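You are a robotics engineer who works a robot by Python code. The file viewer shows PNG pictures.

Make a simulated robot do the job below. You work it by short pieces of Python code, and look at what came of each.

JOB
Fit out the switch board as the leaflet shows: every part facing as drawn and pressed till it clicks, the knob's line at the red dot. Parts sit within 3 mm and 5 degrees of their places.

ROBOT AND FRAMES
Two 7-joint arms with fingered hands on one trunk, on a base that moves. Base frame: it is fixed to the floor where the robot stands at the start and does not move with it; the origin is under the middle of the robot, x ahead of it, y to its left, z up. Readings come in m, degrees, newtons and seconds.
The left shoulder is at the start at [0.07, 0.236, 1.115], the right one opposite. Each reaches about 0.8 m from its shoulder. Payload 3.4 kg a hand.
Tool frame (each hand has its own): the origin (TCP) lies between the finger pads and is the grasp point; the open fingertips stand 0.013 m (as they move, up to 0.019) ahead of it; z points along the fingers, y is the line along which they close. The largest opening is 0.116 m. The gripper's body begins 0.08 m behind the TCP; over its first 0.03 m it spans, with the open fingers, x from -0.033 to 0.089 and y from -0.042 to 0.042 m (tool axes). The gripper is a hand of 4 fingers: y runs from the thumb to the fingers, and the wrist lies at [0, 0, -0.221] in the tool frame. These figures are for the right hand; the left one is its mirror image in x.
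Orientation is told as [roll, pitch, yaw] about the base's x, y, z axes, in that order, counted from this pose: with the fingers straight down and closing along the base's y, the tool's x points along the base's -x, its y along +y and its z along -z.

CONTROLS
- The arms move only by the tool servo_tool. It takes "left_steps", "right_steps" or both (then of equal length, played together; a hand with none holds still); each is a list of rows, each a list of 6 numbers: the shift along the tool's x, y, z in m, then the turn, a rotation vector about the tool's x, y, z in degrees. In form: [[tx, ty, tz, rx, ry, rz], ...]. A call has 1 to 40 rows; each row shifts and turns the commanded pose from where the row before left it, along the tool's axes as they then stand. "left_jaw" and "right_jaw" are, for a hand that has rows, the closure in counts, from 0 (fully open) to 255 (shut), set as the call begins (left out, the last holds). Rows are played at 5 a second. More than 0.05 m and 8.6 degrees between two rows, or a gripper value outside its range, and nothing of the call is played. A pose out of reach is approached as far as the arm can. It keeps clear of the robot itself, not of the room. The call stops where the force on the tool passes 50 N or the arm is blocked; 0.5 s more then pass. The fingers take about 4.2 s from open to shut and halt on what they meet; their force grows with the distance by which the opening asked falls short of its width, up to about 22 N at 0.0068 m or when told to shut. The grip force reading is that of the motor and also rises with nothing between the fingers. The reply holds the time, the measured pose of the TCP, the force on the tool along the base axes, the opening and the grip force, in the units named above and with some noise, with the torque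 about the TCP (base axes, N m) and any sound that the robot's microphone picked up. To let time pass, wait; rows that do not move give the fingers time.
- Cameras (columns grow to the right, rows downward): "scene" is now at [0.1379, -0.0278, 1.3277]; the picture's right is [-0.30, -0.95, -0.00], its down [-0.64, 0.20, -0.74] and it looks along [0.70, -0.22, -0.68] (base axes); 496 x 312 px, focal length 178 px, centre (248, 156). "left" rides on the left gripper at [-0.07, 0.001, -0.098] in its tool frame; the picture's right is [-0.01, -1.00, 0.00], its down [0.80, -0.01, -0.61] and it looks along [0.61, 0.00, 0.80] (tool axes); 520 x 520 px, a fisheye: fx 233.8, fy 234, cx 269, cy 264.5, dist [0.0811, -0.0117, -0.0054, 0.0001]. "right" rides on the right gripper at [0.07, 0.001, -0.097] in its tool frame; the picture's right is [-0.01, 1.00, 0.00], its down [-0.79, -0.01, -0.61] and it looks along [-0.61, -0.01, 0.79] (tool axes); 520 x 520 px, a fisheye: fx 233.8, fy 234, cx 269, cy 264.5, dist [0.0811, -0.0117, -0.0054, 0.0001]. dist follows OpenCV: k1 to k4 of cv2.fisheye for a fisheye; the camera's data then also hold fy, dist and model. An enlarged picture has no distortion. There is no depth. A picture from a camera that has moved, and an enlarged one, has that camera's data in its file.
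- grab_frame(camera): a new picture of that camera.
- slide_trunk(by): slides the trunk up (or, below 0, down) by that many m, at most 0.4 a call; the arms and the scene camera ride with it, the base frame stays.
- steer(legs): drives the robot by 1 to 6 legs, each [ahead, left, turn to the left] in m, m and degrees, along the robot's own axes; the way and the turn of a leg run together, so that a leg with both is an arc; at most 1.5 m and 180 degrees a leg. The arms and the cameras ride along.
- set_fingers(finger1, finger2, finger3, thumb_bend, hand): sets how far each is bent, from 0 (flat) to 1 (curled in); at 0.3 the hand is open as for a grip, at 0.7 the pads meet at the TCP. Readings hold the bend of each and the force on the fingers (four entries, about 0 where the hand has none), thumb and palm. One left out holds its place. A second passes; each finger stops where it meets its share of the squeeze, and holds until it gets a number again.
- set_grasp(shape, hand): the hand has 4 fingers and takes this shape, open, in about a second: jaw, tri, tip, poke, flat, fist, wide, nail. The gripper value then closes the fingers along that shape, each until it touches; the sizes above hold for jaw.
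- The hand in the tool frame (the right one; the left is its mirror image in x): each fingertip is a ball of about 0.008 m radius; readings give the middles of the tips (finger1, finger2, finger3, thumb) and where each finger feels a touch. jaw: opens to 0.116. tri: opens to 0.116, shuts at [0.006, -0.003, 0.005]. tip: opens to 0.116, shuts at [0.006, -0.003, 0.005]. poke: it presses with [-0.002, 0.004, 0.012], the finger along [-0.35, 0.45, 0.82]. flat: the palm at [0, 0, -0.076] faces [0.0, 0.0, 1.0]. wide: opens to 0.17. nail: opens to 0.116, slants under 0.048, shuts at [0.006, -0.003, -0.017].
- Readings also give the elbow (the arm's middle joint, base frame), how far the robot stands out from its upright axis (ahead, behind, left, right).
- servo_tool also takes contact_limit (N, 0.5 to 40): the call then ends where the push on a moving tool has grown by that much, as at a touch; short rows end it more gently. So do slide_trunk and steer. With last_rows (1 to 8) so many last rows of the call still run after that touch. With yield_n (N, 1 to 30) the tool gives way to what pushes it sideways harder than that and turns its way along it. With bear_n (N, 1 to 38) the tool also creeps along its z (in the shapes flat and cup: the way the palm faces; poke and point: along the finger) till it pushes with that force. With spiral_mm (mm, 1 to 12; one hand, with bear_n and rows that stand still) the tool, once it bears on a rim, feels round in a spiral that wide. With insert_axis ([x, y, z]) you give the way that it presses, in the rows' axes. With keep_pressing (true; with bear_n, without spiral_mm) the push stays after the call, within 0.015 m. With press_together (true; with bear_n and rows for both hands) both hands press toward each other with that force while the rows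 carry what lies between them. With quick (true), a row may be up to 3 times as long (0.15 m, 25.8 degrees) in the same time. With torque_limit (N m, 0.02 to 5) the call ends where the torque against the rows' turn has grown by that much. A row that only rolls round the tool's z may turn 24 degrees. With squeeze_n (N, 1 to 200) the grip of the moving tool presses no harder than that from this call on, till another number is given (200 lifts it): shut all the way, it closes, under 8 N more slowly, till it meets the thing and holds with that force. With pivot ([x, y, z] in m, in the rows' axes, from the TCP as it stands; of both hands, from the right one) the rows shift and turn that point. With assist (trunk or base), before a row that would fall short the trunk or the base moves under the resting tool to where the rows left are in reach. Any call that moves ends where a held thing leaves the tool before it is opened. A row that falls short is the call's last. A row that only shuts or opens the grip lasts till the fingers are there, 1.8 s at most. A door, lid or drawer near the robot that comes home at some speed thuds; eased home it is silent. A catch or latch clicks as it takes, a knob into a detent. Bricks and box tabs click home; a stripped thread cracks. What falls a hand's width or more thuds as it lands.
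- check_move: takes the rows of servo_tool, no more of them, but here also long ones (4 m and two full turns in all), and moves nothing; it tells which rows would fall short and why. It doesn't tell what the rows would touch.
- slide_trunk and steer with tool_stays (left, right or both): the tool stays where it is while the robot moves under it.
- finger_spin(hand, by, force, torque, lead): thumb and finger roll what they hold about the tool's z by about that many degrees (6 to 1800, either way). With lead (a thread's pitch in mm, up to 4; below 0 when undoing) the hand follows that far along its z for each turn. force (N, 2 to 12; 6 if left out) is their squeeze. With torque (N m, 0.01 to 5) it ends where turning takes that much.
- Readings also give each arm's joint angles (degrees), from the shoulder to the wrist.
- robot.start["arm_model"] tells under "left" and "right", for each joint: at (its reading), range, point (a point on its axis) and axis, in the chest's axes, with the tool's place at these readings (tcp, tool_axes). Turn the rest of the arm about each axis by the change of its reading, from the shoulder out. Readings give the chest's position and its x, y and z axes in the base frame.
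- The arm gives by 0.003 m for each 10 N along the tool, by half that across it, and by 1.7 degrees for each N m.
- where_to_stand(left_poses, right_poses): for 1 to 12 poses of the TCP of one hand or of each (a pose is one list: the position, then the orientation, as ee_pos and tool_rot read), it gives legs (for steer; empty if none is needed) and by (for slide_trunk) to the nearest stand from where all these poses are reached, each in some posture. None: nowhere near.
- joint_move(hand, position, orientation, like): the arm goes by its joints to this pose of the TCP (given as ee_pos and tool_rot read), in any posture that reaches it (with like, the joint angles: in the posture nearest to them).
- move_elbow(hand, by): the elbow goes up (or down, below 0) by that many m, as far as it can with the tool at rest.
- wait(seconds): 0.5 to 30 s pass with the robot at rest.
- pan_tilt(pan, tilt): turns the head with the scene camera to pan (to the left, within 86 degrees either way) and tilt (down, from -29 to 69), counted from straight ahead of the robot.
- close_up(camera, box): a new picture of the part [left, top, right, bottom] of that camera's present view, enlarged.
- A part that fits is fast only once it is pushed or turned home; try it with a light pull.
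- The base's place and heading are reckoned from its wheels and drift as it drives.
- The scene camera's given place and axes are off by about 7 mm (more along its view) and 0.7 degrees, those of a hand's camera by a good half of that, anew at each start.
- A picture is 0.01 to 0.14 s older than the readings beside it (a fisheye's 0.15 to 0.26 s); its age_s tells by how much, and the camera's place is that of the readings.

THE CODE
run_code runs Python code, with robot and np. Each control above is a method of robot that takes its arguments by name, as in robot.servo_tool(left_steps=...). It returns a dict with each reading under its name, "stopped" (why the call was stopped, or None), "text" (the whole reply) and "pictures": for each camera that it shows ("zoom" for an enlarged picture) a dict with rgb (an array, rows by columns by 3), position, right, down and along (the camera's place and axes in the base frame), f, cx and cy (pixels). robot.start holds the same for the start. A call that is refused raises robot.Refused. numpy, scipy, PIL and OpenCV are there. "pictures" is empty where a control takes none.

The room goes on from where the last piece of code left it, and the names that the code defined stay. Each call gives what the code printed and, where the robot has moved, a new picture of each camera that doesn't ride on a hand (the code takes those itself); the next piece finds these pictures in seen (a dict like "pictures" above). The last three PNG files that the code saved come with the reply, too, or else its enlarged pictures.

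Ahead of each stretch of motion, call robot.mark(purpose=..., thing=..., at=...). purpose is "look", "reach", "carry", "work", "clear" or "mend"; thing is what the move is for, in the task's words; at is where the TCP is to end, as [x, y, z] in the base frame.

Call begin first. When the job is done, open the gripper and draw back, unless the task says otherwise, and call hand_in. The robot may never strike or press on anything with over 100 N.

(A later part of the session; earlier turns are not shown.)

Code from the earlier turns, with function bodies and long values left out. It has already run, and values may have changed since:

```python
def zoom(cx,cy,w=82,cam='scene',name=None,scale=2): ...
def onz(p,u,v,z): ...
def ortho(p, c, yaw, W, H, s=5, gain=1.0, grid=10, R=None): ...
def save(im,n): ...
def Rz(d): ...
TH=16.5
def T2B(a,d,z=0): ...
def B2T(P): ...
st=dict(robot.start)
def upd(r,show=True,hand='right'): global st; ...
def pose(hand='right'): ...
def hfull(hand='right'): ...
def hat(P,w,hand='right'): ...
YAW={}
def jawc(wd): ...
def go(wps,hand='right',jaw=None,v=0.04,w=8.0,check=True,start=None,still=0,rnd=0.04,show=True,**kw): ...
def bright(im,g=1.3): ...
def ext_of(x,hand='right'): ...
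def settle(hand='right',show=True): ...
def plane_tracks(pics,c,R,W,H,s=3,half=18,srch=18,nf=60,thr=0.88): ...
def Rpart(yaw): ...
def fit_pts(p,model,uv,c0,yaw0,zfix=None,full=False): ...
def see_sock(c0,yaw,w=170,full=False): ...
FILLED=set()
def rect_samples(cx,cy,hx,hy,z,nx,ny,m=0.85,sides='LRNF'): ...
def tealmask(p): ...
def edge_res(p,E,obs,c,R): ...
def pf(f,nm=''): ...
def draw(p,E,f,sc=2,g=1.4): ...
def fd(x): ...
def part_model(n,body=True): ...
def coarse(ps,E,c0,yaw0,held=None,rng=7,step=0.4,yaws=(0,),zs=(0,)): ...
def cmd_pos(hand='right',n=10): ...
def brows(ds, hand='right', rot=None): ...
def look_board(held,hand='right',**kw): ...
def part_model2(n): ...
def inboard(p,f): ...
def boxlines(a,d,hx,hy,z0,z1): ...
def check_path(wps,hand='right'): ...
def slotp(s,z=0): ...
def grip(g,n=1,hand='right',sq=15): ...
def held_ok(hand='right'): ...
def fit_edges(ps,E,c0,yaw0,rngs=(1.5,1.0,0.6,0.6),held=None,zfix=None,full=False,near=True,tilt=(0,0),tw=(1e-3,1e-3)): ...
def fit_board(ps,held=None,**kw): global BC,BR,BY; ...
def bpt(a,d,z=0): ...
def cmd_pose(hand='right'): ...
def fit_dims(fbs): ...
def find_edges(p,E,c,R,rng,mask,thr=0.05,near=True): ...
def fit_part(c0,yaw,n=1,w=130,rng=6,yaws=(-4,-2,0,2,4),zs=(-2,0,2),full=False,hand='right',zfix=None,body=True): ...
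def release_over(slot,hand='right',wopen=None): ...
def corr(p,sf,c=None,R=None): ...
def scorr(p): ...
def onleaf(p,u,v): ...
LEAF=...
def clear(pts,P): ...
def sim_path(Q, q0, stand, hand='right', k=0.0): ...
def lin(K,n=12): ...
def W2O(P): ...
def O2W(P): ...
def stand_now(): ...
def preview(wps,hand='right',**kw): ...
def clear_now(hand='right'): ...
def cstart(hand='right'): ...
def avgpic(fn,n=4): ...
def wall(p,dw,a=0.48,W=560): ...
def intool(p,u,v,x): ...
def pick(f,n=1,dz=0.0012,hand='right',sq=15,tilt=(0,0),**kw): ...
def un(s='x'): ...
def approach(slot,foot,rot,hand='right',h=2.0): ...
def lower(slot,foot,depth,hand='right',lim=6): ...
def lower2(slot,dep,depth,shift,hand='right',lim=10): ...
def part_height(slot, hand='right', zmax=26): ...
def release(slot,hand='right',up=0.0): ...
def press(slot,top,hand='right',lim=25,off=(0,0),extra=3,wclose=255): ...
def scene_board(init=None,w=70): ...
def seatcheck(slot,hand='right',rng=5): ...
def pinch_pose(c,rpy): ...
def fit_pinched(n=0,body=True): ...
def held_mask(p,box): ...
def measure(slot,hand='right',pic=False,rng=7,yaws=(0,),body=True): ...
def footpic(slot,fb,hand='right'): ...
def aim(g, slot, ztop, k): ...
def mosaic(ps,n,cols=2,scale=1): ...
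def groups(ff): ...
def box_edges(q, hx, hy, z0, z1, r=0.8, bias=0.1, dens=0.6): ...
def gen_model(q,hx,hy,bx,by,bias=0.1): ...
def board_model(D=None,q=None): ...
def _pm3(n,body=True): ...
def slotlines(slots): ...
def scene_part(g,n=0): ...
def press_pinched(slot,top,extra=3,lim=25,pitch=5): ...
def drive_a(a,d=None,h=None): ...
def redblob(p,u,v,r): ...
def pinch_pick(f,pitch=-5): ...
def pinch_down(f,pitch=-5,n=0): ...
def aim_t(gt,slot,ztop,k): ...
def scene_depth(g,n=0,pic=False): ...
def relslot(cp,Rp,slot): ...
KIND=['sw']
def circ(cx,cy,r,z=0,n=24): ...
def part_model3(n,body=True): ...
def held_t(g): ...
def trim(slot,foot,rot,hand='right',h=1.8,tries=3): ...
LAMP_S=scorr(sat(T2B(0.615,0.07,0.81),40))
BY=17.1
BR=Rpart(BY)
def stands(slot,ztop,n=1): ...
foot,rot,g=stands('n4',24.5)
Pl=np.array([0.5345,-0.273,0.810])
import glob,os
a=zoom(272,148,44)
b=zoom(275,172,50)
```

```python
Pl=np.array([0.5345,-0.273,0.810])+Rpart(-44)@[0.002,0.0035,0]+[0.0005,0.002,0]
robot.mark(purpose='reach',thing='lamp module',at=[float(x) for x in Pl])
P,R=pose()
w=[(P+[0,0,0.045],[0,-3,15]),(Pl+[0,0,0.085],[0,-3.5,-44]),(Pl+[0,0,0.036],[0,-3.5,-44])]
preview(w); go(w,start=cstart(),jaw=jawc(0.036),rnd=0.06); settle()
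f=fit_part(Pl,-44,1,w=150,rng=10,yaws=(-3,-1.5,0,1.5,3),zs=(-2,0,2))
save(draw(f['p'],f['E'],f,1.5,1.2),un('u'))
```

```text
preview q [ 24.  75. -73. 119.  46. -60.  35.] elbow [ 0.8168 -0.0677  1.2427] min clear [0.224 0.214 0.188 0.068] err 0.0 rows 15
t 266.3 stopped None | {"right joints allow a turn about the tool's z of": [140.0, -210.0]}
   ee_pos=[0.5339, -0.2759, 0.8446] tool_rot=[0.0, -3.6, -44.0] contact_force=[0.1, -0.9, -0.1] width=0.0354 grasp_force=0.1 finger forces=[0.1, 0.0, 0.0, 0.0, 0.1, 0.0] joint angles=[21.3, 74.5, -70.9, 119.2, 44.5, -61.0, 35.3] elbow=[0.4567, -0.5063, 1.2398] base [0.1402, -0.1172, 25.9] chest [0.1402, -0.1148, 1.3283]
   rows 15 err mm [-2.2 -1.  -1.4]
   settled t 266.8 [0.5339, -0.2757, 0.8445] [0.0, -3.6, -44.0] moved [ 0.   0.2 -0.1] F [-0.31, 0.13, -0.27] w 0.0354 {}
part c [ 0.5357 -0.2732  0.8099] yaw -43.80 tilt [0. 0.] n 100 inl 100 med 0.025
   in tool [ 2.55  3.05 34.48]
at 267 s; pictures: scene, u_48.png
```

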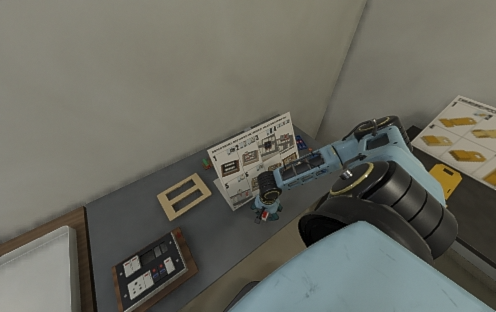

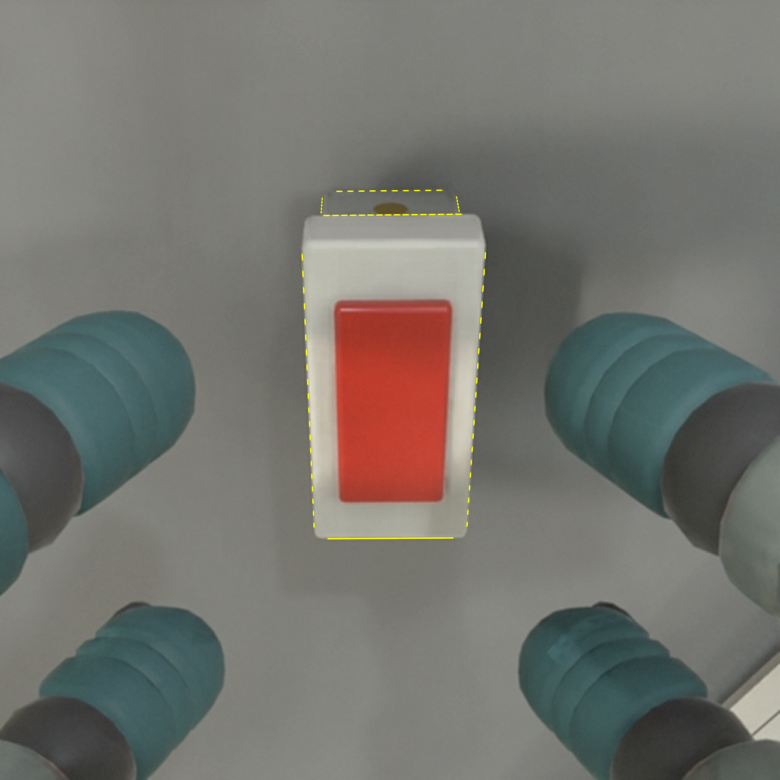

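```python
g=pick(f,1,dz=0.0016,tilt=(0,-1)); print(g['ok'])
if g['ok']:
    gt=held_t(g); T,e=aim_t(gt,'f5',47,0)
    robot.mark(purpose='carry',thing='lamp module',at=[float(x) for x in slotp('f5',16)])
    P,R=pose()
    w=[(P+[0,0,0.105],[0,-1,-35]),(T+[0,0,0.035],e),(T,e)]
    preview(w); go(w,start=cstart(),rnd=0.06); settle(); print(held_ok())
    foot,rot,fb,g=measure('f5',pic=True,yaws=(-0.5,0,0.5))
```

```text
t 268.0 stopped None | {"right joints allow a turn about the tool's z of": [210.0, -210.0]}
   ee_pos=[0.5375, -0.2736, 0.8126] tool_rot=[-0.3, -1.0, -44.1] contact_force=[-0.2, 0.7, 0.4] width=0.0354 grasp_force=0.0 finger forces=[0.0, 0.0, 0.0, 0.1, 0.0, 0.0] joint angles=[23.7, 70.6, -75.2, 111.4, 47.0, -55.9, 32.0] elbow=[0.4626, -0.4982, 1.2228] base [0.1402, -0.1172, 25.9] chest [0.1402, -0.1148, 1.3284]
   rows 4 err mm [ 1.8 -0.4  1.1]
   settled t 268.5 [0.5389, -0.272, 0.8124] [-0.3, -1.0, -44.1] moved [ 1.4  1.6 -0.2] F [0.2, -0.1, -0.33] w 0.0354 {}
part c [ 0.5378 -0.2727  0.8097] yaw -43.94 tilt [0. 0.] n 100 inl 97 med 0.020
   in tool [ 0.35 -1.26  2.67]
   settled t 269.5 [0.537, -0.2729, 0.8124] [-0.3, -1.0, -44.1] moved [-0.1 -0.4 -0.2] F [0.07, 0.11, -0.27] w 0.0354 {}
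part c [ 0.5363 -0.2729  0.8111] yaw -43.89 tilt [0. 0.] n 100 inl 100 med 0.015
   in tool [ 0.49 -0.44  1.31]
t 270.8 stopped None | {'left_mean force': [0.04, -0.06, 0.01], 'right_mean force': [0.23, 0.1, 0.19], 'right_touch': [[0.0192, 0.0143, 0.0043], [-0.0175, 0.0127, 0.0044], [-0.0188, -0.0101, 0.0046], [0.0182, -0.0087, 0.0041]], "right joints allow a turn about the tool's z of": [210.0, -210.0]}
   ee_pos=[0.5371, -0.2729, 0.8123] tool_rot=[-0.3, -1.0, -44.1] contact_force=[0.8, 0.1, -0.1] width=0.0178 grasp_force=15.1 finger forces=[12.8, 12.1, 11.8, 0.0, 13.1, 0.1] joint angles=[23.6, 70.4, -75.3, 111.1, 46.8, -55.7, 32.0] elbow=[0.4625, -0.5005, 1.2214] base [0.1402, -0.1172, 25.9] chest [0.1404, -0.1147, 1.3284]
part c [ 0.5383 -0.2714  0.8108] yaw -45.25 tilt [0. 0.] n 79 inl 79 med 0.027
   in tool [0.24 1.92 1.47]
True
   preview q [ 55.  -5. -80.  56.  53. -80. -21.] elbow [0.4854 0.0548 1.1767] min clear [0.222 0.212 0.17  0.057] err 0.0 rows 16
t 275.2 stopped None | {'right_touch': [[0.0191, 0.0133, 0.0035], [-0.0183, 0.0138, 0.0036], [-0.0189, -0.0094, 0.0038], [0.0193, -0.0096, 0.0028]], "right joints allow a turn about the tool's z of": [200.0, -150.0]}
   ee_pos=[0.5247, 0.1423, 0.8879] tool_rot=[-0.2, -0.9, 18.0] contact_force=[0.0, -0.6, -1.0] width=0.0172 grasp_force=14.2 finger forces=[13.9, 13.1, 13.4, 0.1, 13.4, 0.0] joint angles=[54.0, -4.1, -79.3, 58.1, 51.8, -81.1, -20.4] elbow=[0.4802, -0.1565, 1.1731] base [0.1402, -0.1172, 25.9] chest [0.1398, -0.1123, 1.3267]
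   rows 16 err mm [ 0.1 -0.  -0.5]
   settled t 275.7 [0.5247, 0.1421, 0.8879] [-0.2, -0.9, 18.0] moved [ 0.  -0.2  0. ] F [0.03, -0.15, -0.18] w 0.0172 {}
True
board c [0.4791 0.1672 0.8393] yaw 17.10 tilt [0.04 0.2 ] n 135 inl 128 med 0.041
part c [0.524  0.1437 0.887 ] yaw 16.89 tilt [-0.04 -0.71] n 68 inl 67 med 0.038
   in tool [0.19 1.73 0.95]
   part top [ 1.34  1.06 47.8 ] foot [ 1.8   1.02 18.8 ] rot [-0.08 -0.91 -0.21]
at 276 s; pictures: scene, p176.png, m_49.png
```

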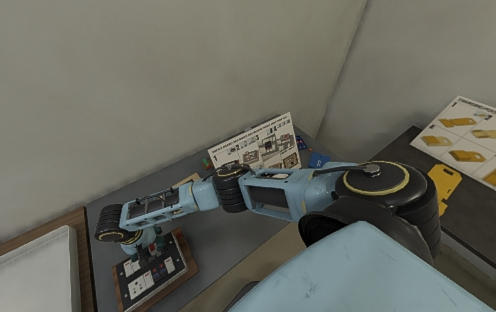

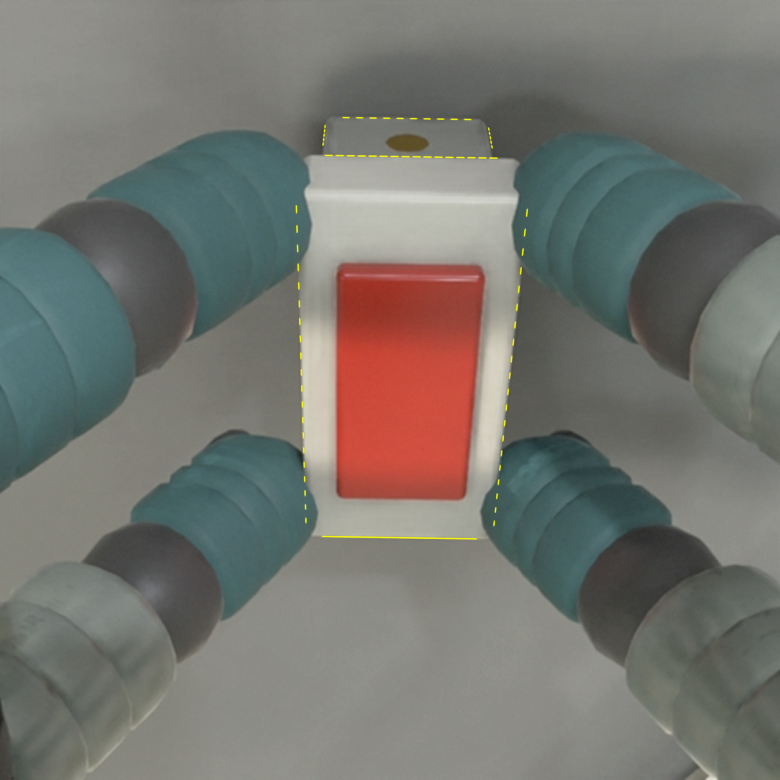

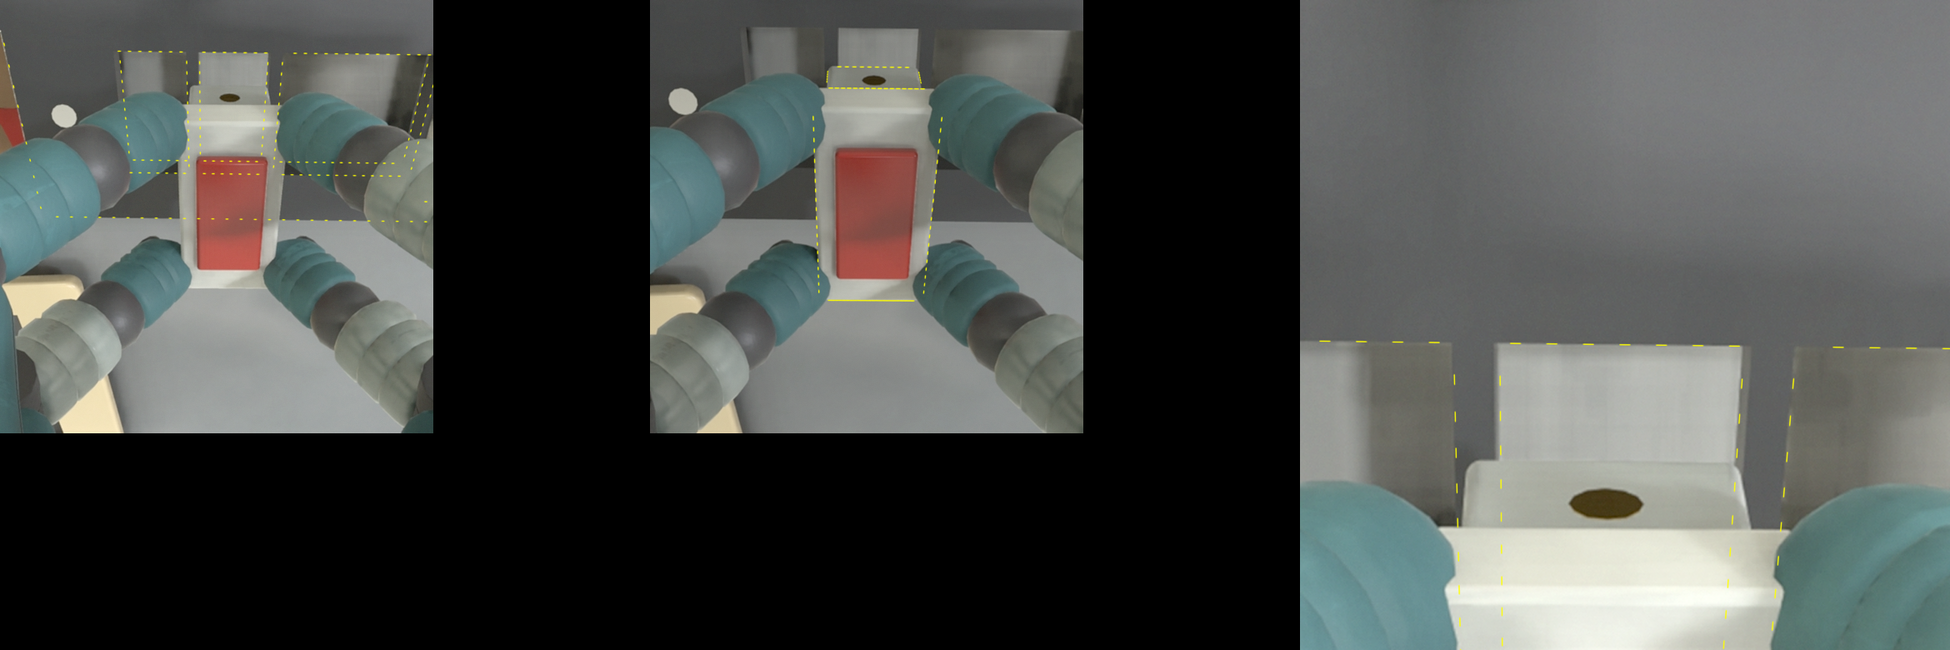

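```python
foot,rot,fb,g=approach('f5',foot,rot,h=2.5)
foot,rot,ok=trim('f5',foot,rot); print(ok)
if ok:
    dep=lower('f5',foot,12,lim=8); print(BR.T@st['right_mean force'])
```

```text
settled t 277.3 [0.5229, 0.1426, 0.8725] [0.2, -1.3, 18.5] moved [-0.1 -0.1 -0.3] F [0.32, -0.27, -0.35] w 0.0172 {}
board c [0.4794 0.1666 0.8403] yaw 17.14 tilt [0.04 0.24] n 160 inl 145 med 0.068
part c [0.5221 0.1442 0.8717] yaw 17.46 tilt [ 0.14 -0.31] n 77 inl 77 med 0.039
   in tool [0.26 1.71 0.77]
   part top [-0.25 -0.79 31.6 ] foot [ 0.02 -0.74  2.6 ] rot [ 0.1  -0.54  0.32]
   settled t 278.2 [0.5224, 0.1427, 0.8703] [0.0, -1.1, 18.0] moved [-0.1  0.2 -0.1] F [0.15, -0.04, -0.34] w 0.0172 {}
board c [0.4784 0.1656 0.8399] yaw 17.09 tilt [-0.49  0.05] n 144 inl 117 med 0.091
part c [0.5216 0.1442 0.8696] yaw 16.93 tilt [-0.03 -0.81] n 76 inl 74 med 0.035
   in tool [0.3  1.71 0.73]
   part top [-1.11 -0.22 30.04] foot [-0.67  0.01  1.05] rot [ 0.46 -0.86 -0.16]
   settled t 279.2 [0.5238, 0.1437, 0.8708] [0.0, -1.1, 18.0] moved [0.1 0.2 0.1] F [-0.13, -0.04, -0.22] w 0.0176 {}
board c [0.4788 0.1671 0.8391] yaw 17.11 tilt [-0.05  0.09] n 133 inl 128 med 0.054
part c [0.523  0.1452 0.8701] yaw 16.81 tilt [ 0.07 -0.57] n 75 inl 75 med 0.031
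   in tool [0.29 1.63 0.71]
   part top [-0.3   0.75 31.05] foot [0.04 0.8  2.05] rot [ 0.12 -0.66 -0.3 ]
   settled t 280.2 [0.5239, 0.1421, 0.8711] [0.1, -1.1, 18.4] moved [0. 0. 0.] F [0.32, 0.08, -0.24] w 0.0176 {}
board c [0.4801 0.1658 0.8403] yaw 17.04 tilt [-0.06  0.27] n 153 inl 139 med 0.062
part c [0.5231 0.1435 0.8704] yaw 17.15 tilt [ 0.1  -0.36] n 75 inl 75 med 0.039
   in tool [0.31 1.53 0.65]
   part top [-0.4  -0.47 30.39] foot [-0.08 -0.39  1.39] rot [ 0.16 -0.63  0.11]
True
t 282.3 stopped None | {'right_touch': [[0.0194, 0.0129, 0.0043], [-0.0183, 0.0122, 0.0043], [-0.0192, -0.01, 0.0041], [0.0178, -0.0094, 0.0037]], "right joints allow a turn about the tool's z of": [200.0, -150.0]}
   ee_pos=[0.5228, 0.1425, 0.8573] tool_rot=[0.1, -1.1, 18.4] contact_force=[-0.8, 0.7, 4.2] width=0.0173 grasp_force=15.6 finger forces=[13.8, 15.4, 14.6, 0.0, 14.1, 0.1] joint angles=[51.9, -6.7, -80.2, 51.4, 50.5, -76.4, -23.2] elbow=[0.4748, -0.1537, 1.1642] base [0.1402, -0.1172, 25.9] chest [0.1393, -0.1124, 1.3267]
   settled t 282.8 [0.5228, 0.1424, 0.8572] [0.2, -1.1, 18.4] moved [ 0.  -0.1 -0.1] F [-0.39, 0.66, 3.82] w 0.0173 {}
board c [0.4788 0.1664 0.8389] yaw 17.05 tilt [-0.1   0.29] n 142 inl 129 med 0.066
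   depth 11.11
[-0.7647 -0.186   3.8159]
at 283 s; pictures: scene, l_50.png
```

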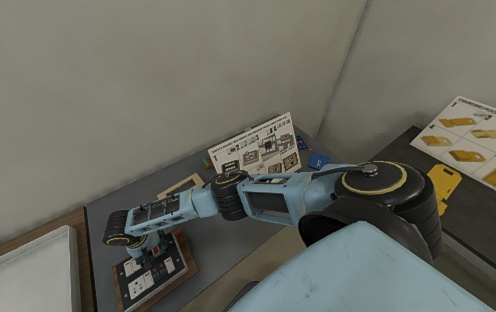

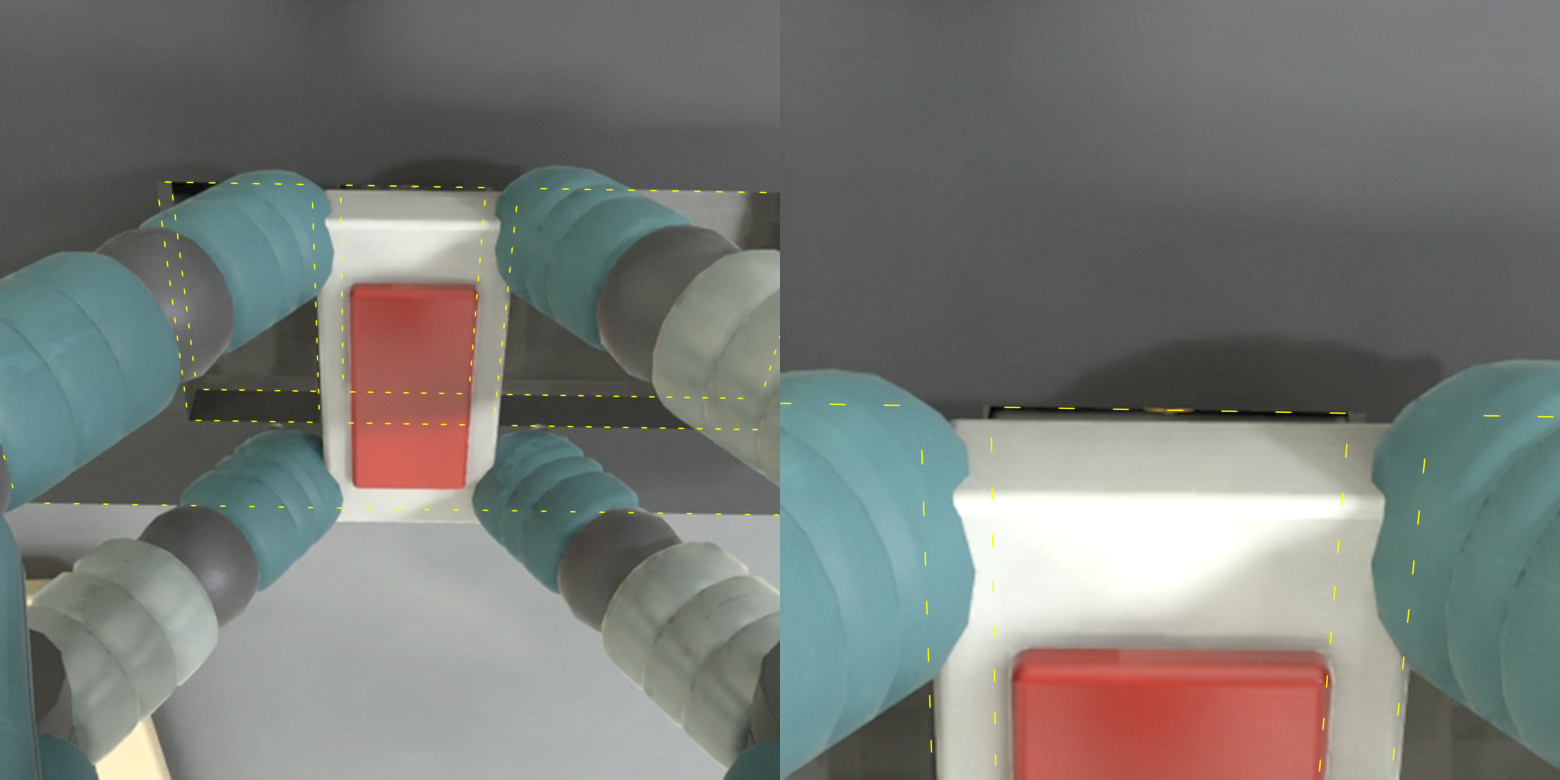

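```python
robot.mark(purpose='work',thing='lamp module: press till it clicks',at=[float(x) for x in slotp('f5',24)])
upd(robot.servo_tool(right_steps=[[0]*6],right_jaw=jawc(0.031)))
look_board((24,13,-3,22)); top=part_height('f5')
if 14<top<21:
    r=press('f5',top,off=(0,-19),extra=2); FILLED.add('f5'); seatcheck('f5')
```

```text
t 284.2 stopped None | {'left_mean force': [-0.16, -0.11, 0.01], 'right_mean force': [-0.05, -0.23, 0.27], "right joints allow a turn about the tool's z of": [190.0, -150.0]}
   ee_pos=[0.5226, 0.1424, 0.857] tool_rot=[0.1, -1.1, 18.4] contact_force=[-0.7, 0.0, 0.0] width=0.0319 grasp_force=0.1 finger forces=[0.1, 0.0, 0.0, 0.1, 0.0, 0.0] joint angles=[51.8, -6.7, -80.3, 51.5, 50.4, -76.5, -23.1] elbow=[0.4748, -0.1537, 1.1642] base [0.1402, -0.1172, 25.9] chest [0.1397, -0.1122, 1.3267]
board c [0.4786 0.1663 0.8388] yaw 17.04 tilt [-0.02  0.25] n 145 inl 131 med 0.065
   part top at 18.0 0.7
t 290.7 stopped stopped in row 12 (right hand): the force on the tool changed by as much as was asked; the commanded pose now lies on the row's line, as far along as the tool got | {'right_touch': [None, None, [-0.0148, -0.0042, 0.0085], None], "right joints allow a turn about the tool's z of": [170.0, -160.0], 'heard': 'snap', 'stopped in row 12 (right hand)': "the force on the tool changed by as much as was asked; the commanded pose now lies on the row's line, as far along as the tool got"}
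   ee_pos=[0.5059, 0.1398, 0.861] tool_rot=[0.4, -1.6, 18.5] contact_force=[-1.7, -2.0, 6.1] width=0.0001 grasp_force=3.2 finger forces=[0.0, 0.0, 7.7, 0.1, 0.1, 0.0] joint angles=[50.4, -4.7, -80.7, 57.8, 48.4, -78.2, -19.0] elbow=[0.4727, -0.158, 1.1593] base [0.1402, -0.1171, 25.9] chest [0.1399, -0.113, 1.3279]
   settled t 291.2 [0.506, 0.1395, 0.8613] [0.2, -1.3, 18.4] moved [ 0.1 -0.3  0.3] F [-0.62, -0.62, 4.36] w 0.0003 {}
board c [0.4788 0.1667 0.8398] yaw 17.03 tilt [-0.02  0.04] n 165 inl 139 med 0.095
scene c [0.4778 0.1663 0.839 ] yaw 16.87 tilt [ 0.32 -0.33] n 322 inl 214 med 0.141
at 291 s; pictures: scene, h_51.png, s_52.png
```

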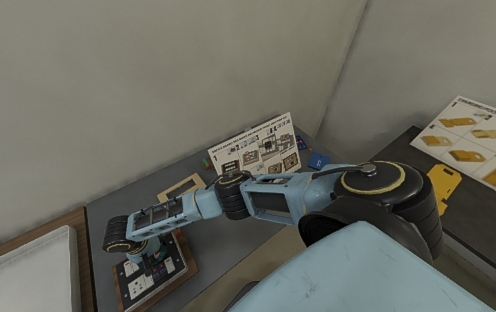

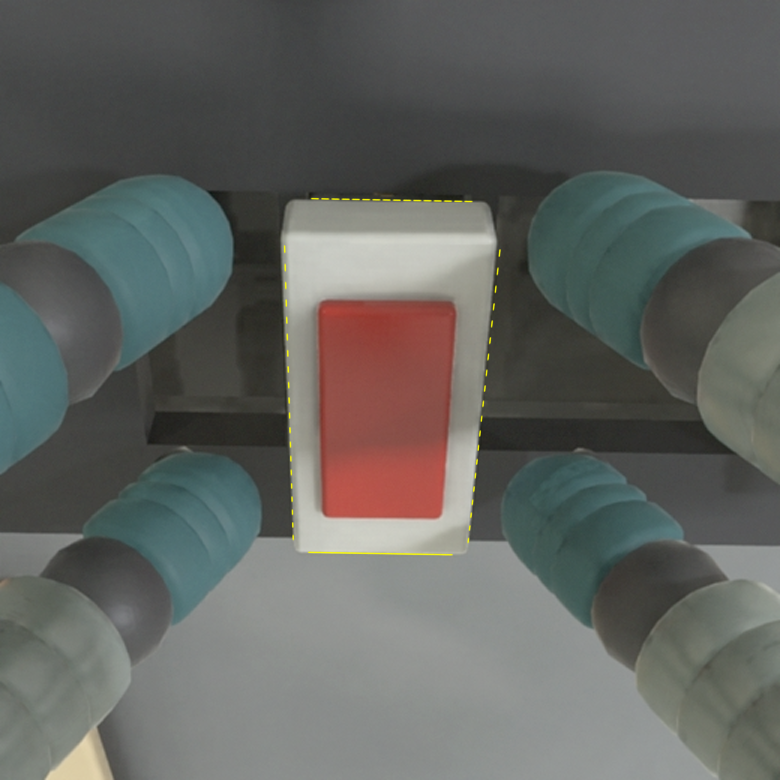

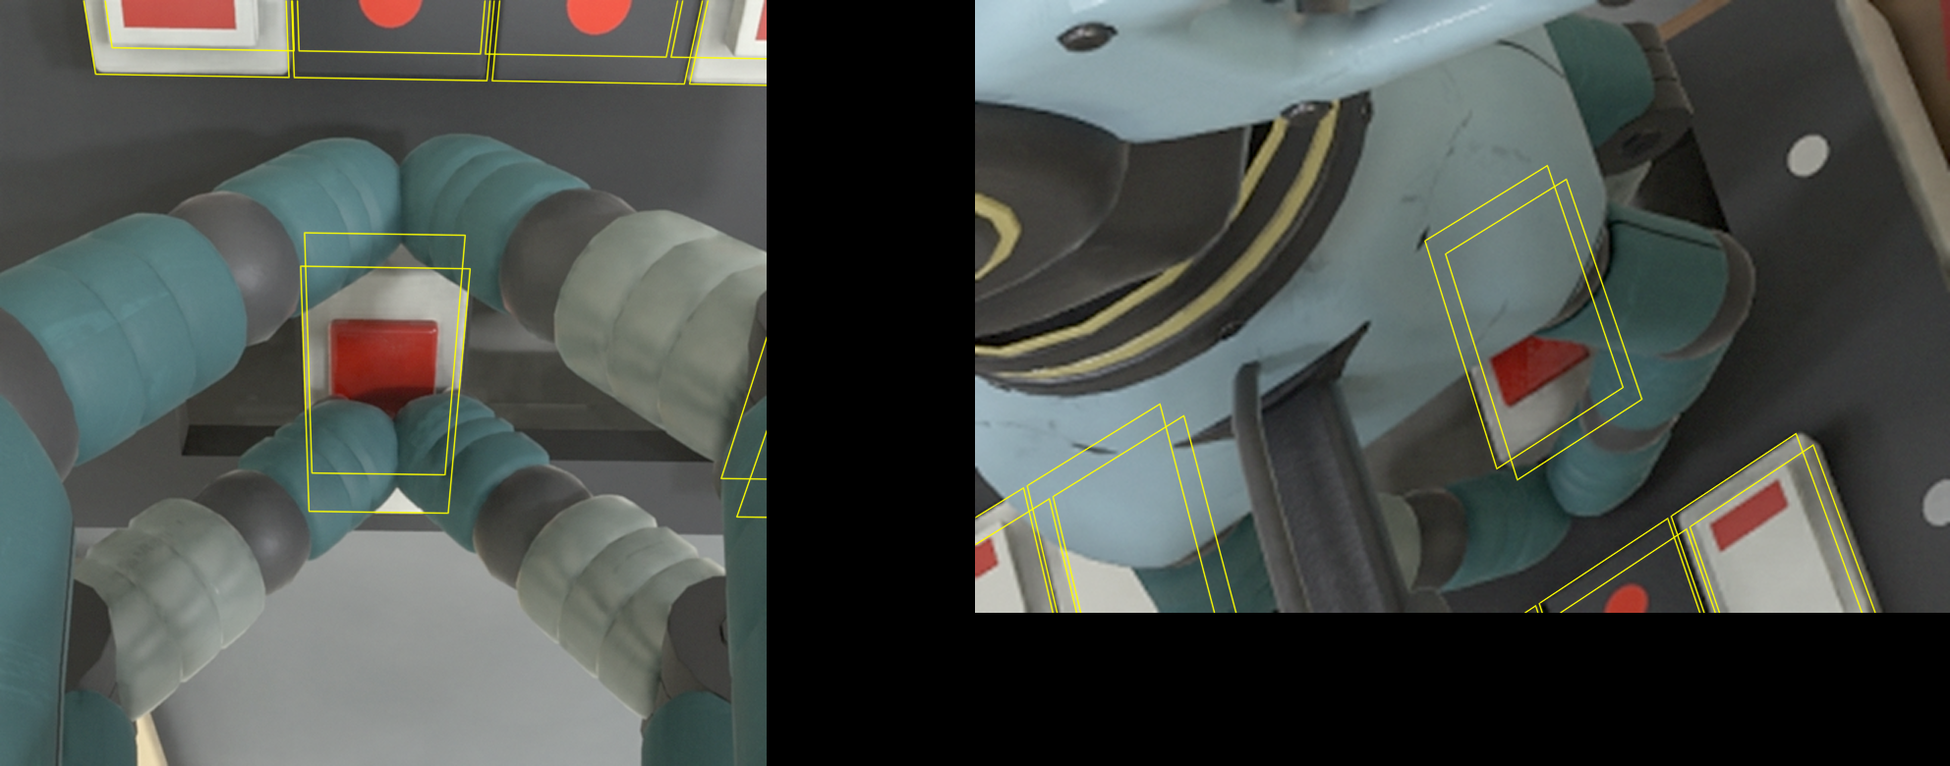

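```python
S_=stand_now(); P,R=pose(); Pl=P+[0,0,0.065]
q1=sim_path(lin([(P,st['right_tool_rot']),(Pl,[0,0,18])],6),st['right_joint angles'],S_)[-1][0]
def simstand(a,d,h,K,q,P0,yaw0,S_=S_,n=12,pr=True):
    T=T2B(a,d); S2_=(T[0],T[1],TH+h,S_[3]); dh=S2_[2]-S_[2]
    P1=Rz(dh)@(np.array(P0)-[S_[0],S_[1],0])+[T[0],T[1],0]
    if pr: print((a,d,h),'hand',B2T(P1),yaw0+dh)
    Q=lin([(P1,[0,0,yaw0+dh])]+K,n); o=sim_path(Q,q,S2_)
    if pr:
        for i in range(n-1,len(o),n): print('   ',o[i][0].round(0),B2T(o[i][1][3]),round(o[i][2],4),np.min([clear(x[1],y[:3]) for x,y in zip(o[i-n+1:i+1],Q[i-n+1:i+1])],0))
    return o[-1][0],S2_
for a in (0.60,0.66,0.70):
    for yw in (-12,78,-102):
        simstand(a,-0.087,45.3,[(T2B(0.42,0.48,0.95),[0,0,30]),(T2B(0.85,0.49,0.93),[0,0,yw]),(T2B(0.969,0.528,0.87),[0,0,yw]),(T2B(0.969,0.528,0.811),[0,0,yw])],q1,Pl,18)
```

```text
(0.6, -0.087, 45.3) hand [0.2407 0.174  0.9263] 53.90630296308014
    [ 53.  42. -62.  77.  64. -85. -29.] [0.7038 0.3747 1.208 ] 0.0 [0.065 0.055 0.065 0.104]
    [ 22. 108. -76.  97. 108. -38. -33.] [0.9174 0.3075 1.3861] 0.0 [0.108 0.098 0.108 0.085]
    [ 26.  92. -93.  60. 141. -39. -74.] [0.9056 0.3276 1.3122] 0.0 [0.203 0.193 0.131 0.089]
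    [ 22.  78. -94.  43. 151. -39. -82.] [0.8812 0.3346 1.2512] 0.0 [0.143 0.133 0.091 0.102]
(0.6, -0.087, 45.3) hand [0.2407 0.174  0.9263] 53.90630296308014
    [ 53.  42. -62.  77.  64. -85. -29.] [0.7038 0.3747 1.208 ] 0.0 [0.065 0.055 0.065 0.104]
    [  26.  108.  -79.   97.  106.  -39. -123.] [0.921  0.3045 1.3827] 0.0 [0.108 0.098 0.108 0.085]
    [  30.   92.  -96.   60.  141.  -39. -164.] [0.906  0.3272 1.312 ] 0.0 [0.203 0.193 0.131 0.089]
    [  24.   78.  -97.   43.  152.  -39. -172.] [0.8802 0.3356 1.2517] 0.0037 [0.143 0.133 0.091 0.102]
(0.6, -0.087, 45.3) hand [0.2407 0.174  0.9263] 53.90630296308014
    [ 53.  42. -62.  77.  64. -85. -29.] [0.7038 0.3747 1.208 ] 0.0 [0.065 0.055 0.065 0.104]
    [ 18. 109. -73.  97. 110. -36.  56.] [0.9132 0.3109 1.3899] 0.0 [0.108 0.098 0.108 0.085]
    [ 22.  92. -89.  60. 141. -39.  16.] [0.9052 0.328  1.3125] 0.0 [0.204 0.194 0.131 0.089]
    [ 19.  78. -90.  43. 149. -40.   9.] [0.8826 0.3333 1.2505] 0.0 [0.142 0.132 0.09  0.102]
(0.66, -0.087, 45.3) hand [0.3007 0.174  0.9263] 53.90630296308014
    [ 59.  29. -63.  61.  62. -85. -31.] [0.699  0.363  1.2093] 0.0 [0.07  0.06  0.069 0.092]
    [ 20. 104. -67. 102.  97. -43. -19.] [0.9712 0.3179 1.372 ] 0.0 [0.104 0.094 0.104 0.085]
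    [ 20.  94. -80.  71. 124. -38. -56.] [0.965  0.3287 1.3221] 0.0 [0.213 0.203 0.134 0.089]
    [ 19.  82. -81.  58. 128. -36. -61.] [0.9471 0.3355 1.2678] 0.0 [0.159 0.149 0.097 0.102]
(0.66, -0.087, 45.3) hand [0.3007 0.174  0.9263] 53.90630296308014
    [ 59.  29. -63.  61.  62. -85. -31.] [0.699  0.363  1.2093] 0.0 [0.07  0.06  0.069 0.092]
    [  26.  104.  -72.  102.   96.  -44. -108.] [0.9752 0.3149 1.3673] 0.0 [0.105 0.095 0.105 0.085]
    [  25.   94.  -85.   71.  123.  -38. -145.] [0.966  0.3277 1.3213] 0.0 [0.213 0.203 0.134 0.089]
    [  23.   82.  -86.   58.  129.  -36. -152.] [0.9456 0.337  1.2689] 0.0 [0.16  0.15  0.098 0.102]
(0.66, -0.087, 45.3) hand [0.3007 0.174  0.9263] 53.90630296308014
    [ 59.  29. -63.  61.  62. -85. -31.] [0.699  0.363  1.2093] 0.0 [0.07  0.06  0.069 0.092]
    [ 13. 105. -62. 102.  99. -41.  71.] [0.9659 0.3218 1.3778] 0.0 [0.102 0.092 0.102 0.085]
    [ 14.  94. -74.  71. 125. -37.  34.] [0.9639 0.3298 1.323 ] 0.0 [0.214 0.204 0.134 0.089]
    [ 14.  82. -75.  58. 126. -36.  29.] [0.9488 0.3336 1.2664] 0.0 [0.158 0.148 0.096 0.102]
(0.7, -0.087, 45.3) hand [0.3407 0.174  0.9263] 53.90630296308014
    [ 63.  19. -64.  46.  61. -84. -35.] [0.6894 0.3453 1.2191] 0.0 [0.073 0.063 0.071 0.081]
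    [ 20. 100. -62. 103.  91. -48. -11.] [1.0065 0.3256 1.355 ] 0.0 [0.102 0.092 0.102 0.085]
    [ 17.  94. -73.  76. 114. -39. -44.] [1.0026 0.3309 1.3216] 0.0 [0.215 0.207 0.136 0.089]
    [ 16.  82. -73.  64. 115. -37. -49.] [0.9865 0.3362 1.2687] 0.0 [0.163 0.153 0.099 0.102]
(0.7, -0.087, 45.3) hand [0.3407 0.174  0.9263] 53.90630296308014
    [ 63.  19. -64.  46.  61. -84. -35.] [0.6894 0.3453 1.2191] 0.0 [0.073 0.063 0.071 0.081]
    [  28.   99.  -68.  103.   90.  -49. -101.] [1.0097 0.3231 1.3505] 0.0 [0.105 0.095 0.105 0.085]
    [  24.   93.  -79.   76.  113.  -39. -134.] [1.0036 0.3299 1.3206] 0.0 [0.215 0.207 0.136 0.089]
    [  22.   82.  -80.   64.  116.  -36. -139.] [0.9846 0.3382 1.2705] 0.0 [0.164 0.154 0.101 0.102]
(0.7, -0.087, 45.3) hand [0.3407 0.174  0.9263] 53.90630296308014
    [ 63.  19. -64.  46.  61. -84. -35.] [0.6894 0.3453 1.2191] 0.0 [0.073 0.063 0.071 0.081]
    [ 11. 101. -54. 103.  93. -46.  79.] [1.0018 0.3291 1.3612] 0.0 [0.099 0.089 0.099 0.085]
    [  9.  94. -65.  76. 115. -38.  45.] [1.0012 0.3322 1.3229] 0.0 [0.216 0.208 0.137 0.089]
    [ 10.  82. -65.  64. 112. -38.  42.] [0.9888 0.3336 1.2664] 0.0 [0.161 0.151 0.098 0.102]
at 291 s; pictures: none, as the robot has not moved
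```

```python
SIDE=[False]
_pm5=part_model3
def part_model3(n,body=True):
    if not (SIDE[0] and n==2): return _pm5(n,body)
    hx=22.5; E=[rect_samples(0,0,hx+0.1,22.5,-0.75,16,20,0.9,'LR'),rect_samples(0,0,hx,22.42,-0.34,24,0,0.8,'F'),rect_samples(0,0,hx,22.5,-8.3,16,0,0.75,'N')]
    if body:
        E.append(rect_samples(0,0,18.5,20.75,-28.4,10,0,0.75,'N')); E.append([[sg*18.53,-20.2,z,sg,0,0,0,0,1] for sg in(-1,1) for z in np.linspace(-27,-20,5)])
    return np.vstack(E)
P,R=pose(); Pl=P+[0,0,0.07]
robot.mark(purpose='clear',thing='lamp module',at=[float(x) for x in Pl])
go([(Pl,[0,0,18])],start=cstart(),jaw=jawc(0.058),v=0.025); settle()
seatcheck('f5')
Pd=T2B(0.969,0.528,0.81)
robot.mark(purpose='reach',thing='dimmer module',at=[float(x) for x in Pd])
h0=st['robot x, y, heading'][2]
drive_a(0.64,-0.087,45.3); YAW['right']+=st['robot x, y, heading'][2]-h0
settle(); clear_now()
sp,sf=scene_board()
w=[(T2B(0.42,0.48,0.95),[0,0,30]),(T2B(0.85,0.48,0.93),[0,0,-12]),(T2B(0.96,0.50,0.885),[0,0,-12])]
preview(w,rnd=0.1); print(check_path(w))
```

```text
t 292.9 stopped None | {"right joints allow a turn about the tool's z of": [180.0, -160.0]}
   ee_pos=[0.5057, 0.1386, 0.9315] tool_rot=[-0.2, -0.1, 17.9] contact_force=[-0.1, 0.0, -0.7] width=0.0586 grasp_force=0.0 finger forces=[0.0, 0.1, 0.0, 0.0, 0.1, 0.0] joint angles=[54.6, -1.5, -76.3, 68.9, 51.8, -89.2, -15.7] elbow=[0.4936, -0.1688, 1.1744] base [0.1402, -0.1172, 25.9] chest [0.1403, -0.1124, 1.3276]
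   rows 6 err mm [-0.3 -0.9  0.2]
   settled t 293.4 [0.5055, 0.1383, 0.9308] [-0.3, 0.0, 17.9] moved [-0.2 -0.3 -0.7] F [-0.28, -0.15, 0.03] w 0.0584 {}
board c [0.4788 0.1667 0.839 ] yaw 17.22 tilt [0.04 0.24] n 222 inl 202 med 0.046
scene c [0.4772 0.1651 0.8412] yaw 16.91 tilt [ 0.02 -0.35] n 513 inl 373 med 0.150
t 296.1 stopped None | {}
   ee_pos=[0.5325, 0.0819, 0.9311] tool_rot=[-0.2, 0.0, 54.3] contact_force=[0.8, -0.2, -0.3] width=0.0584 grasp_force=0.1 finger forces=[0.0, 0.0, 0.0, 0.1, 0.0, 0.1] joint angles=[54.6, -1.5, -76.2, 69.0, 51.9, -89.4, -15.7] elbow=[0.7028, -0.1695, 1.177] base [0.3862, -0.3394, 62.3] chest [0.3881, -0.3366, 1.3258]
   base [ 0.6369 -0.0904  0.    ]
   settled t 296.6 [0.5312, 0.0826, 0.9309] [-0.3, 0.0, 54.3] moved [-1.3  0.7 -0.2] F [-0.27, -0.16, 0.28] w 0.0584 {}
   elbow [0.5629 0.2591 1.176 ] clear [0.082 0.072 0.082 0.208] tcp [0.2735 0.1685 0.9309]
scene c [0.4757 0.1625 0.8431] yaw 17.19 tilt [ 0.31 -0.37] n 490 inl 319 med 0.186
   preview q [ 23. 101. -88.  79. 128. -33. -59.] elbow [0.9466 0.3171 1.35  ] min clear [0.067 0.057 0.067 0.08 ] err 0.0 rows 25
(3, 'every row is in reach\nright fingertips at the last pose, as now bent (base frame): [[1.033, -0.441, 0.879], [1.07, -0.448, 0.879], [1.054, -0.522, 0.879], [1.018, -0.513, 0.879]]')
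at 297 s; pictures: scene, s_53.png
```

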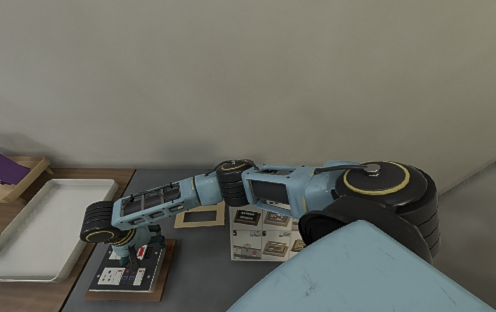

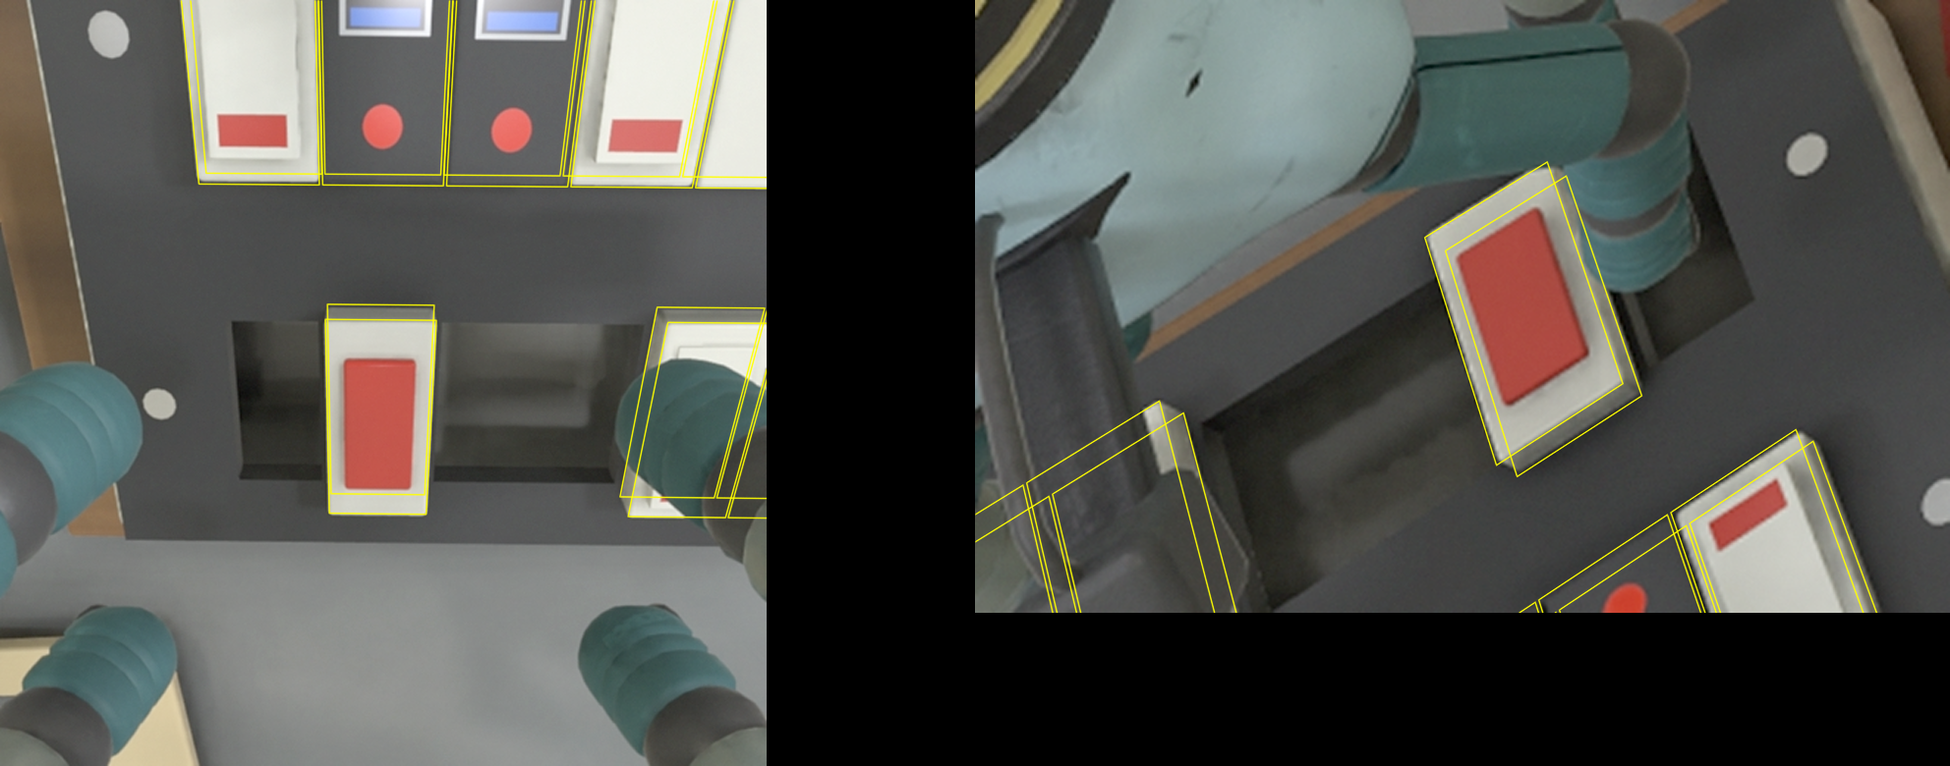

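```python
w=[(T2B(0.42,0.48,0.95),[0,0,30]),(T2B(0.85,0.485,0.93),[0,0,-12]),(T2B(0.962,0.508,0.875),[0,0,-12])]
go(w,start=cstart(),rnd=0.1); settle(); clear_now()
SIDE[0]=True
HD=hfull(); p=hat(Pd,220)
f=fit_part(Pd,-12,2,w=170,rng=14,yaws=(-6,-4,-2,0,2,4,6),zs=(-2,0,2)); print(B2T(f['c']))
mosaic([HD['rgb'],p['rgb']],un('d'))
save(draw(f['p'],f['E'],f,1.5,1.2),un('u'))
```

```text
t 302.4 stopped None | {"right joints allow a turn about the tool's z of": [240.0, -110.0]}
   ee_pos=[1.0532, -0.482, 0.875] tool_rot=[-0.1, 0.0, -12.0] contact_force=[0.0, 0.0, 0.3] width=0.0583 grasp_force=0.1 finger forces=[0.0, 0.1, 0.0, 0.1, 0.1, 0.0] joint angles=[24.7, 98.3, -88.9, 75.3, 129.0, -34.0, -59.7] elbow=[0.8693, -0.5177, 1.3368] base [0.3862, -0.3394, 62.3] chest [0.3883, -0.3406, 1.3273]
   rows 25 err mm [ 0.9 -0.9  0. ]
   settled t 302.9 [1.053, -0.482, 0.8755] [-0.1, 0.0, -12.0] moved [-0.2  0.   0.5] F [0.22, 0.05, 0.05] w 0.0583 {}
   elbow [0.9484 0.3212 1.3387] clear [0.229 0.22  0.128 0.096] tcp [0.9631 0.5084 0.8755]
part c [ 1.0739 -0.4815  0.8107] yaw -12.25 tilt [0. 0.] n 84 inl 84 med 0.033
   in tool [-20.38   4.94  64.77]
[0.9685 0.5286 0.8107]
at 303 s; pictures: scene, d_54.png, u_55.png
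```

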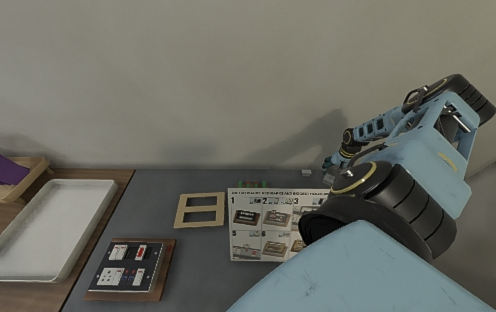

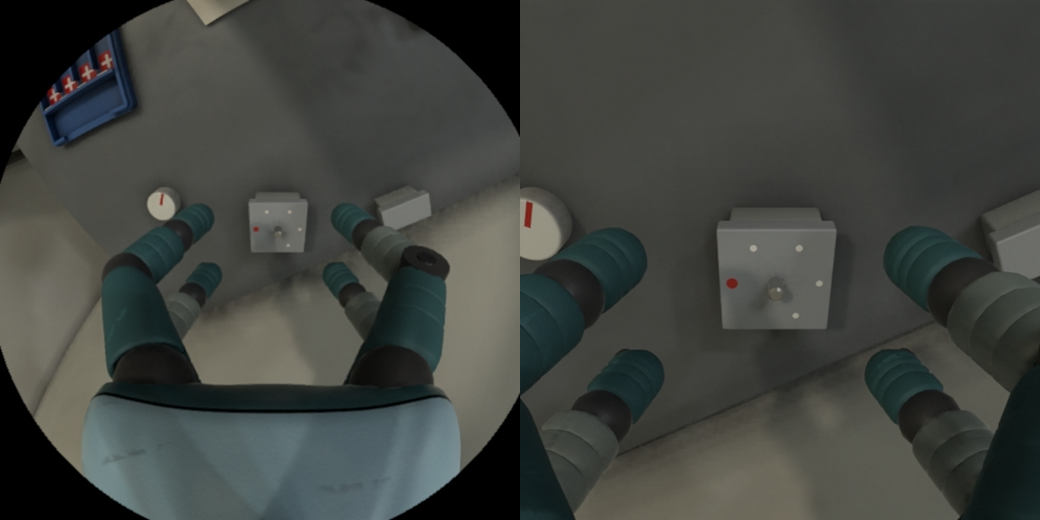

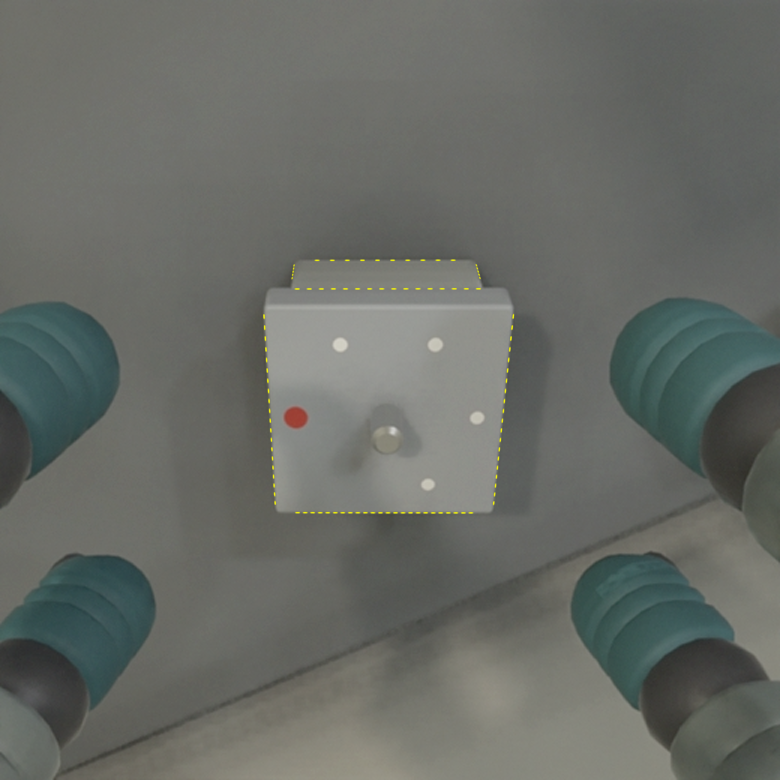

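```python
for u,v in [(70,770),(400,630),(700,502)]: print(B2T(onz(f['p'],u/1.5,v/1.5,0.7815)))
KN1=hat(T2B(1.051,0.4655,0.79),60); SH1=hat(f['c']+[0,0,0.005],50); BL1=hat(T2B(0.866,0.566,0.805),90)
mosaic([bright(KN1['rgb'],1.3) ,bright(SH1['rgb'],1.3),bright(BL1['rgb'],1.3)],un('k'),3)
sp,sf=scene_board(); SF640=sf
z=zoom(335,160,70); save(bright(z['rgb'],1.5),un('z'))
```

```text
[1.1155 0.6036 0.7815]
[1.0017 0.6015 0.7815]
[0.9195 0.5997 0.7815]
scene c [0.4754 0.1641 0.8402] yaw 17.45 tilt [ 0.04 -0.02] n 660 inl 464 med 0.154
at 303 s; pictures: k_56.png, z_57.png
```

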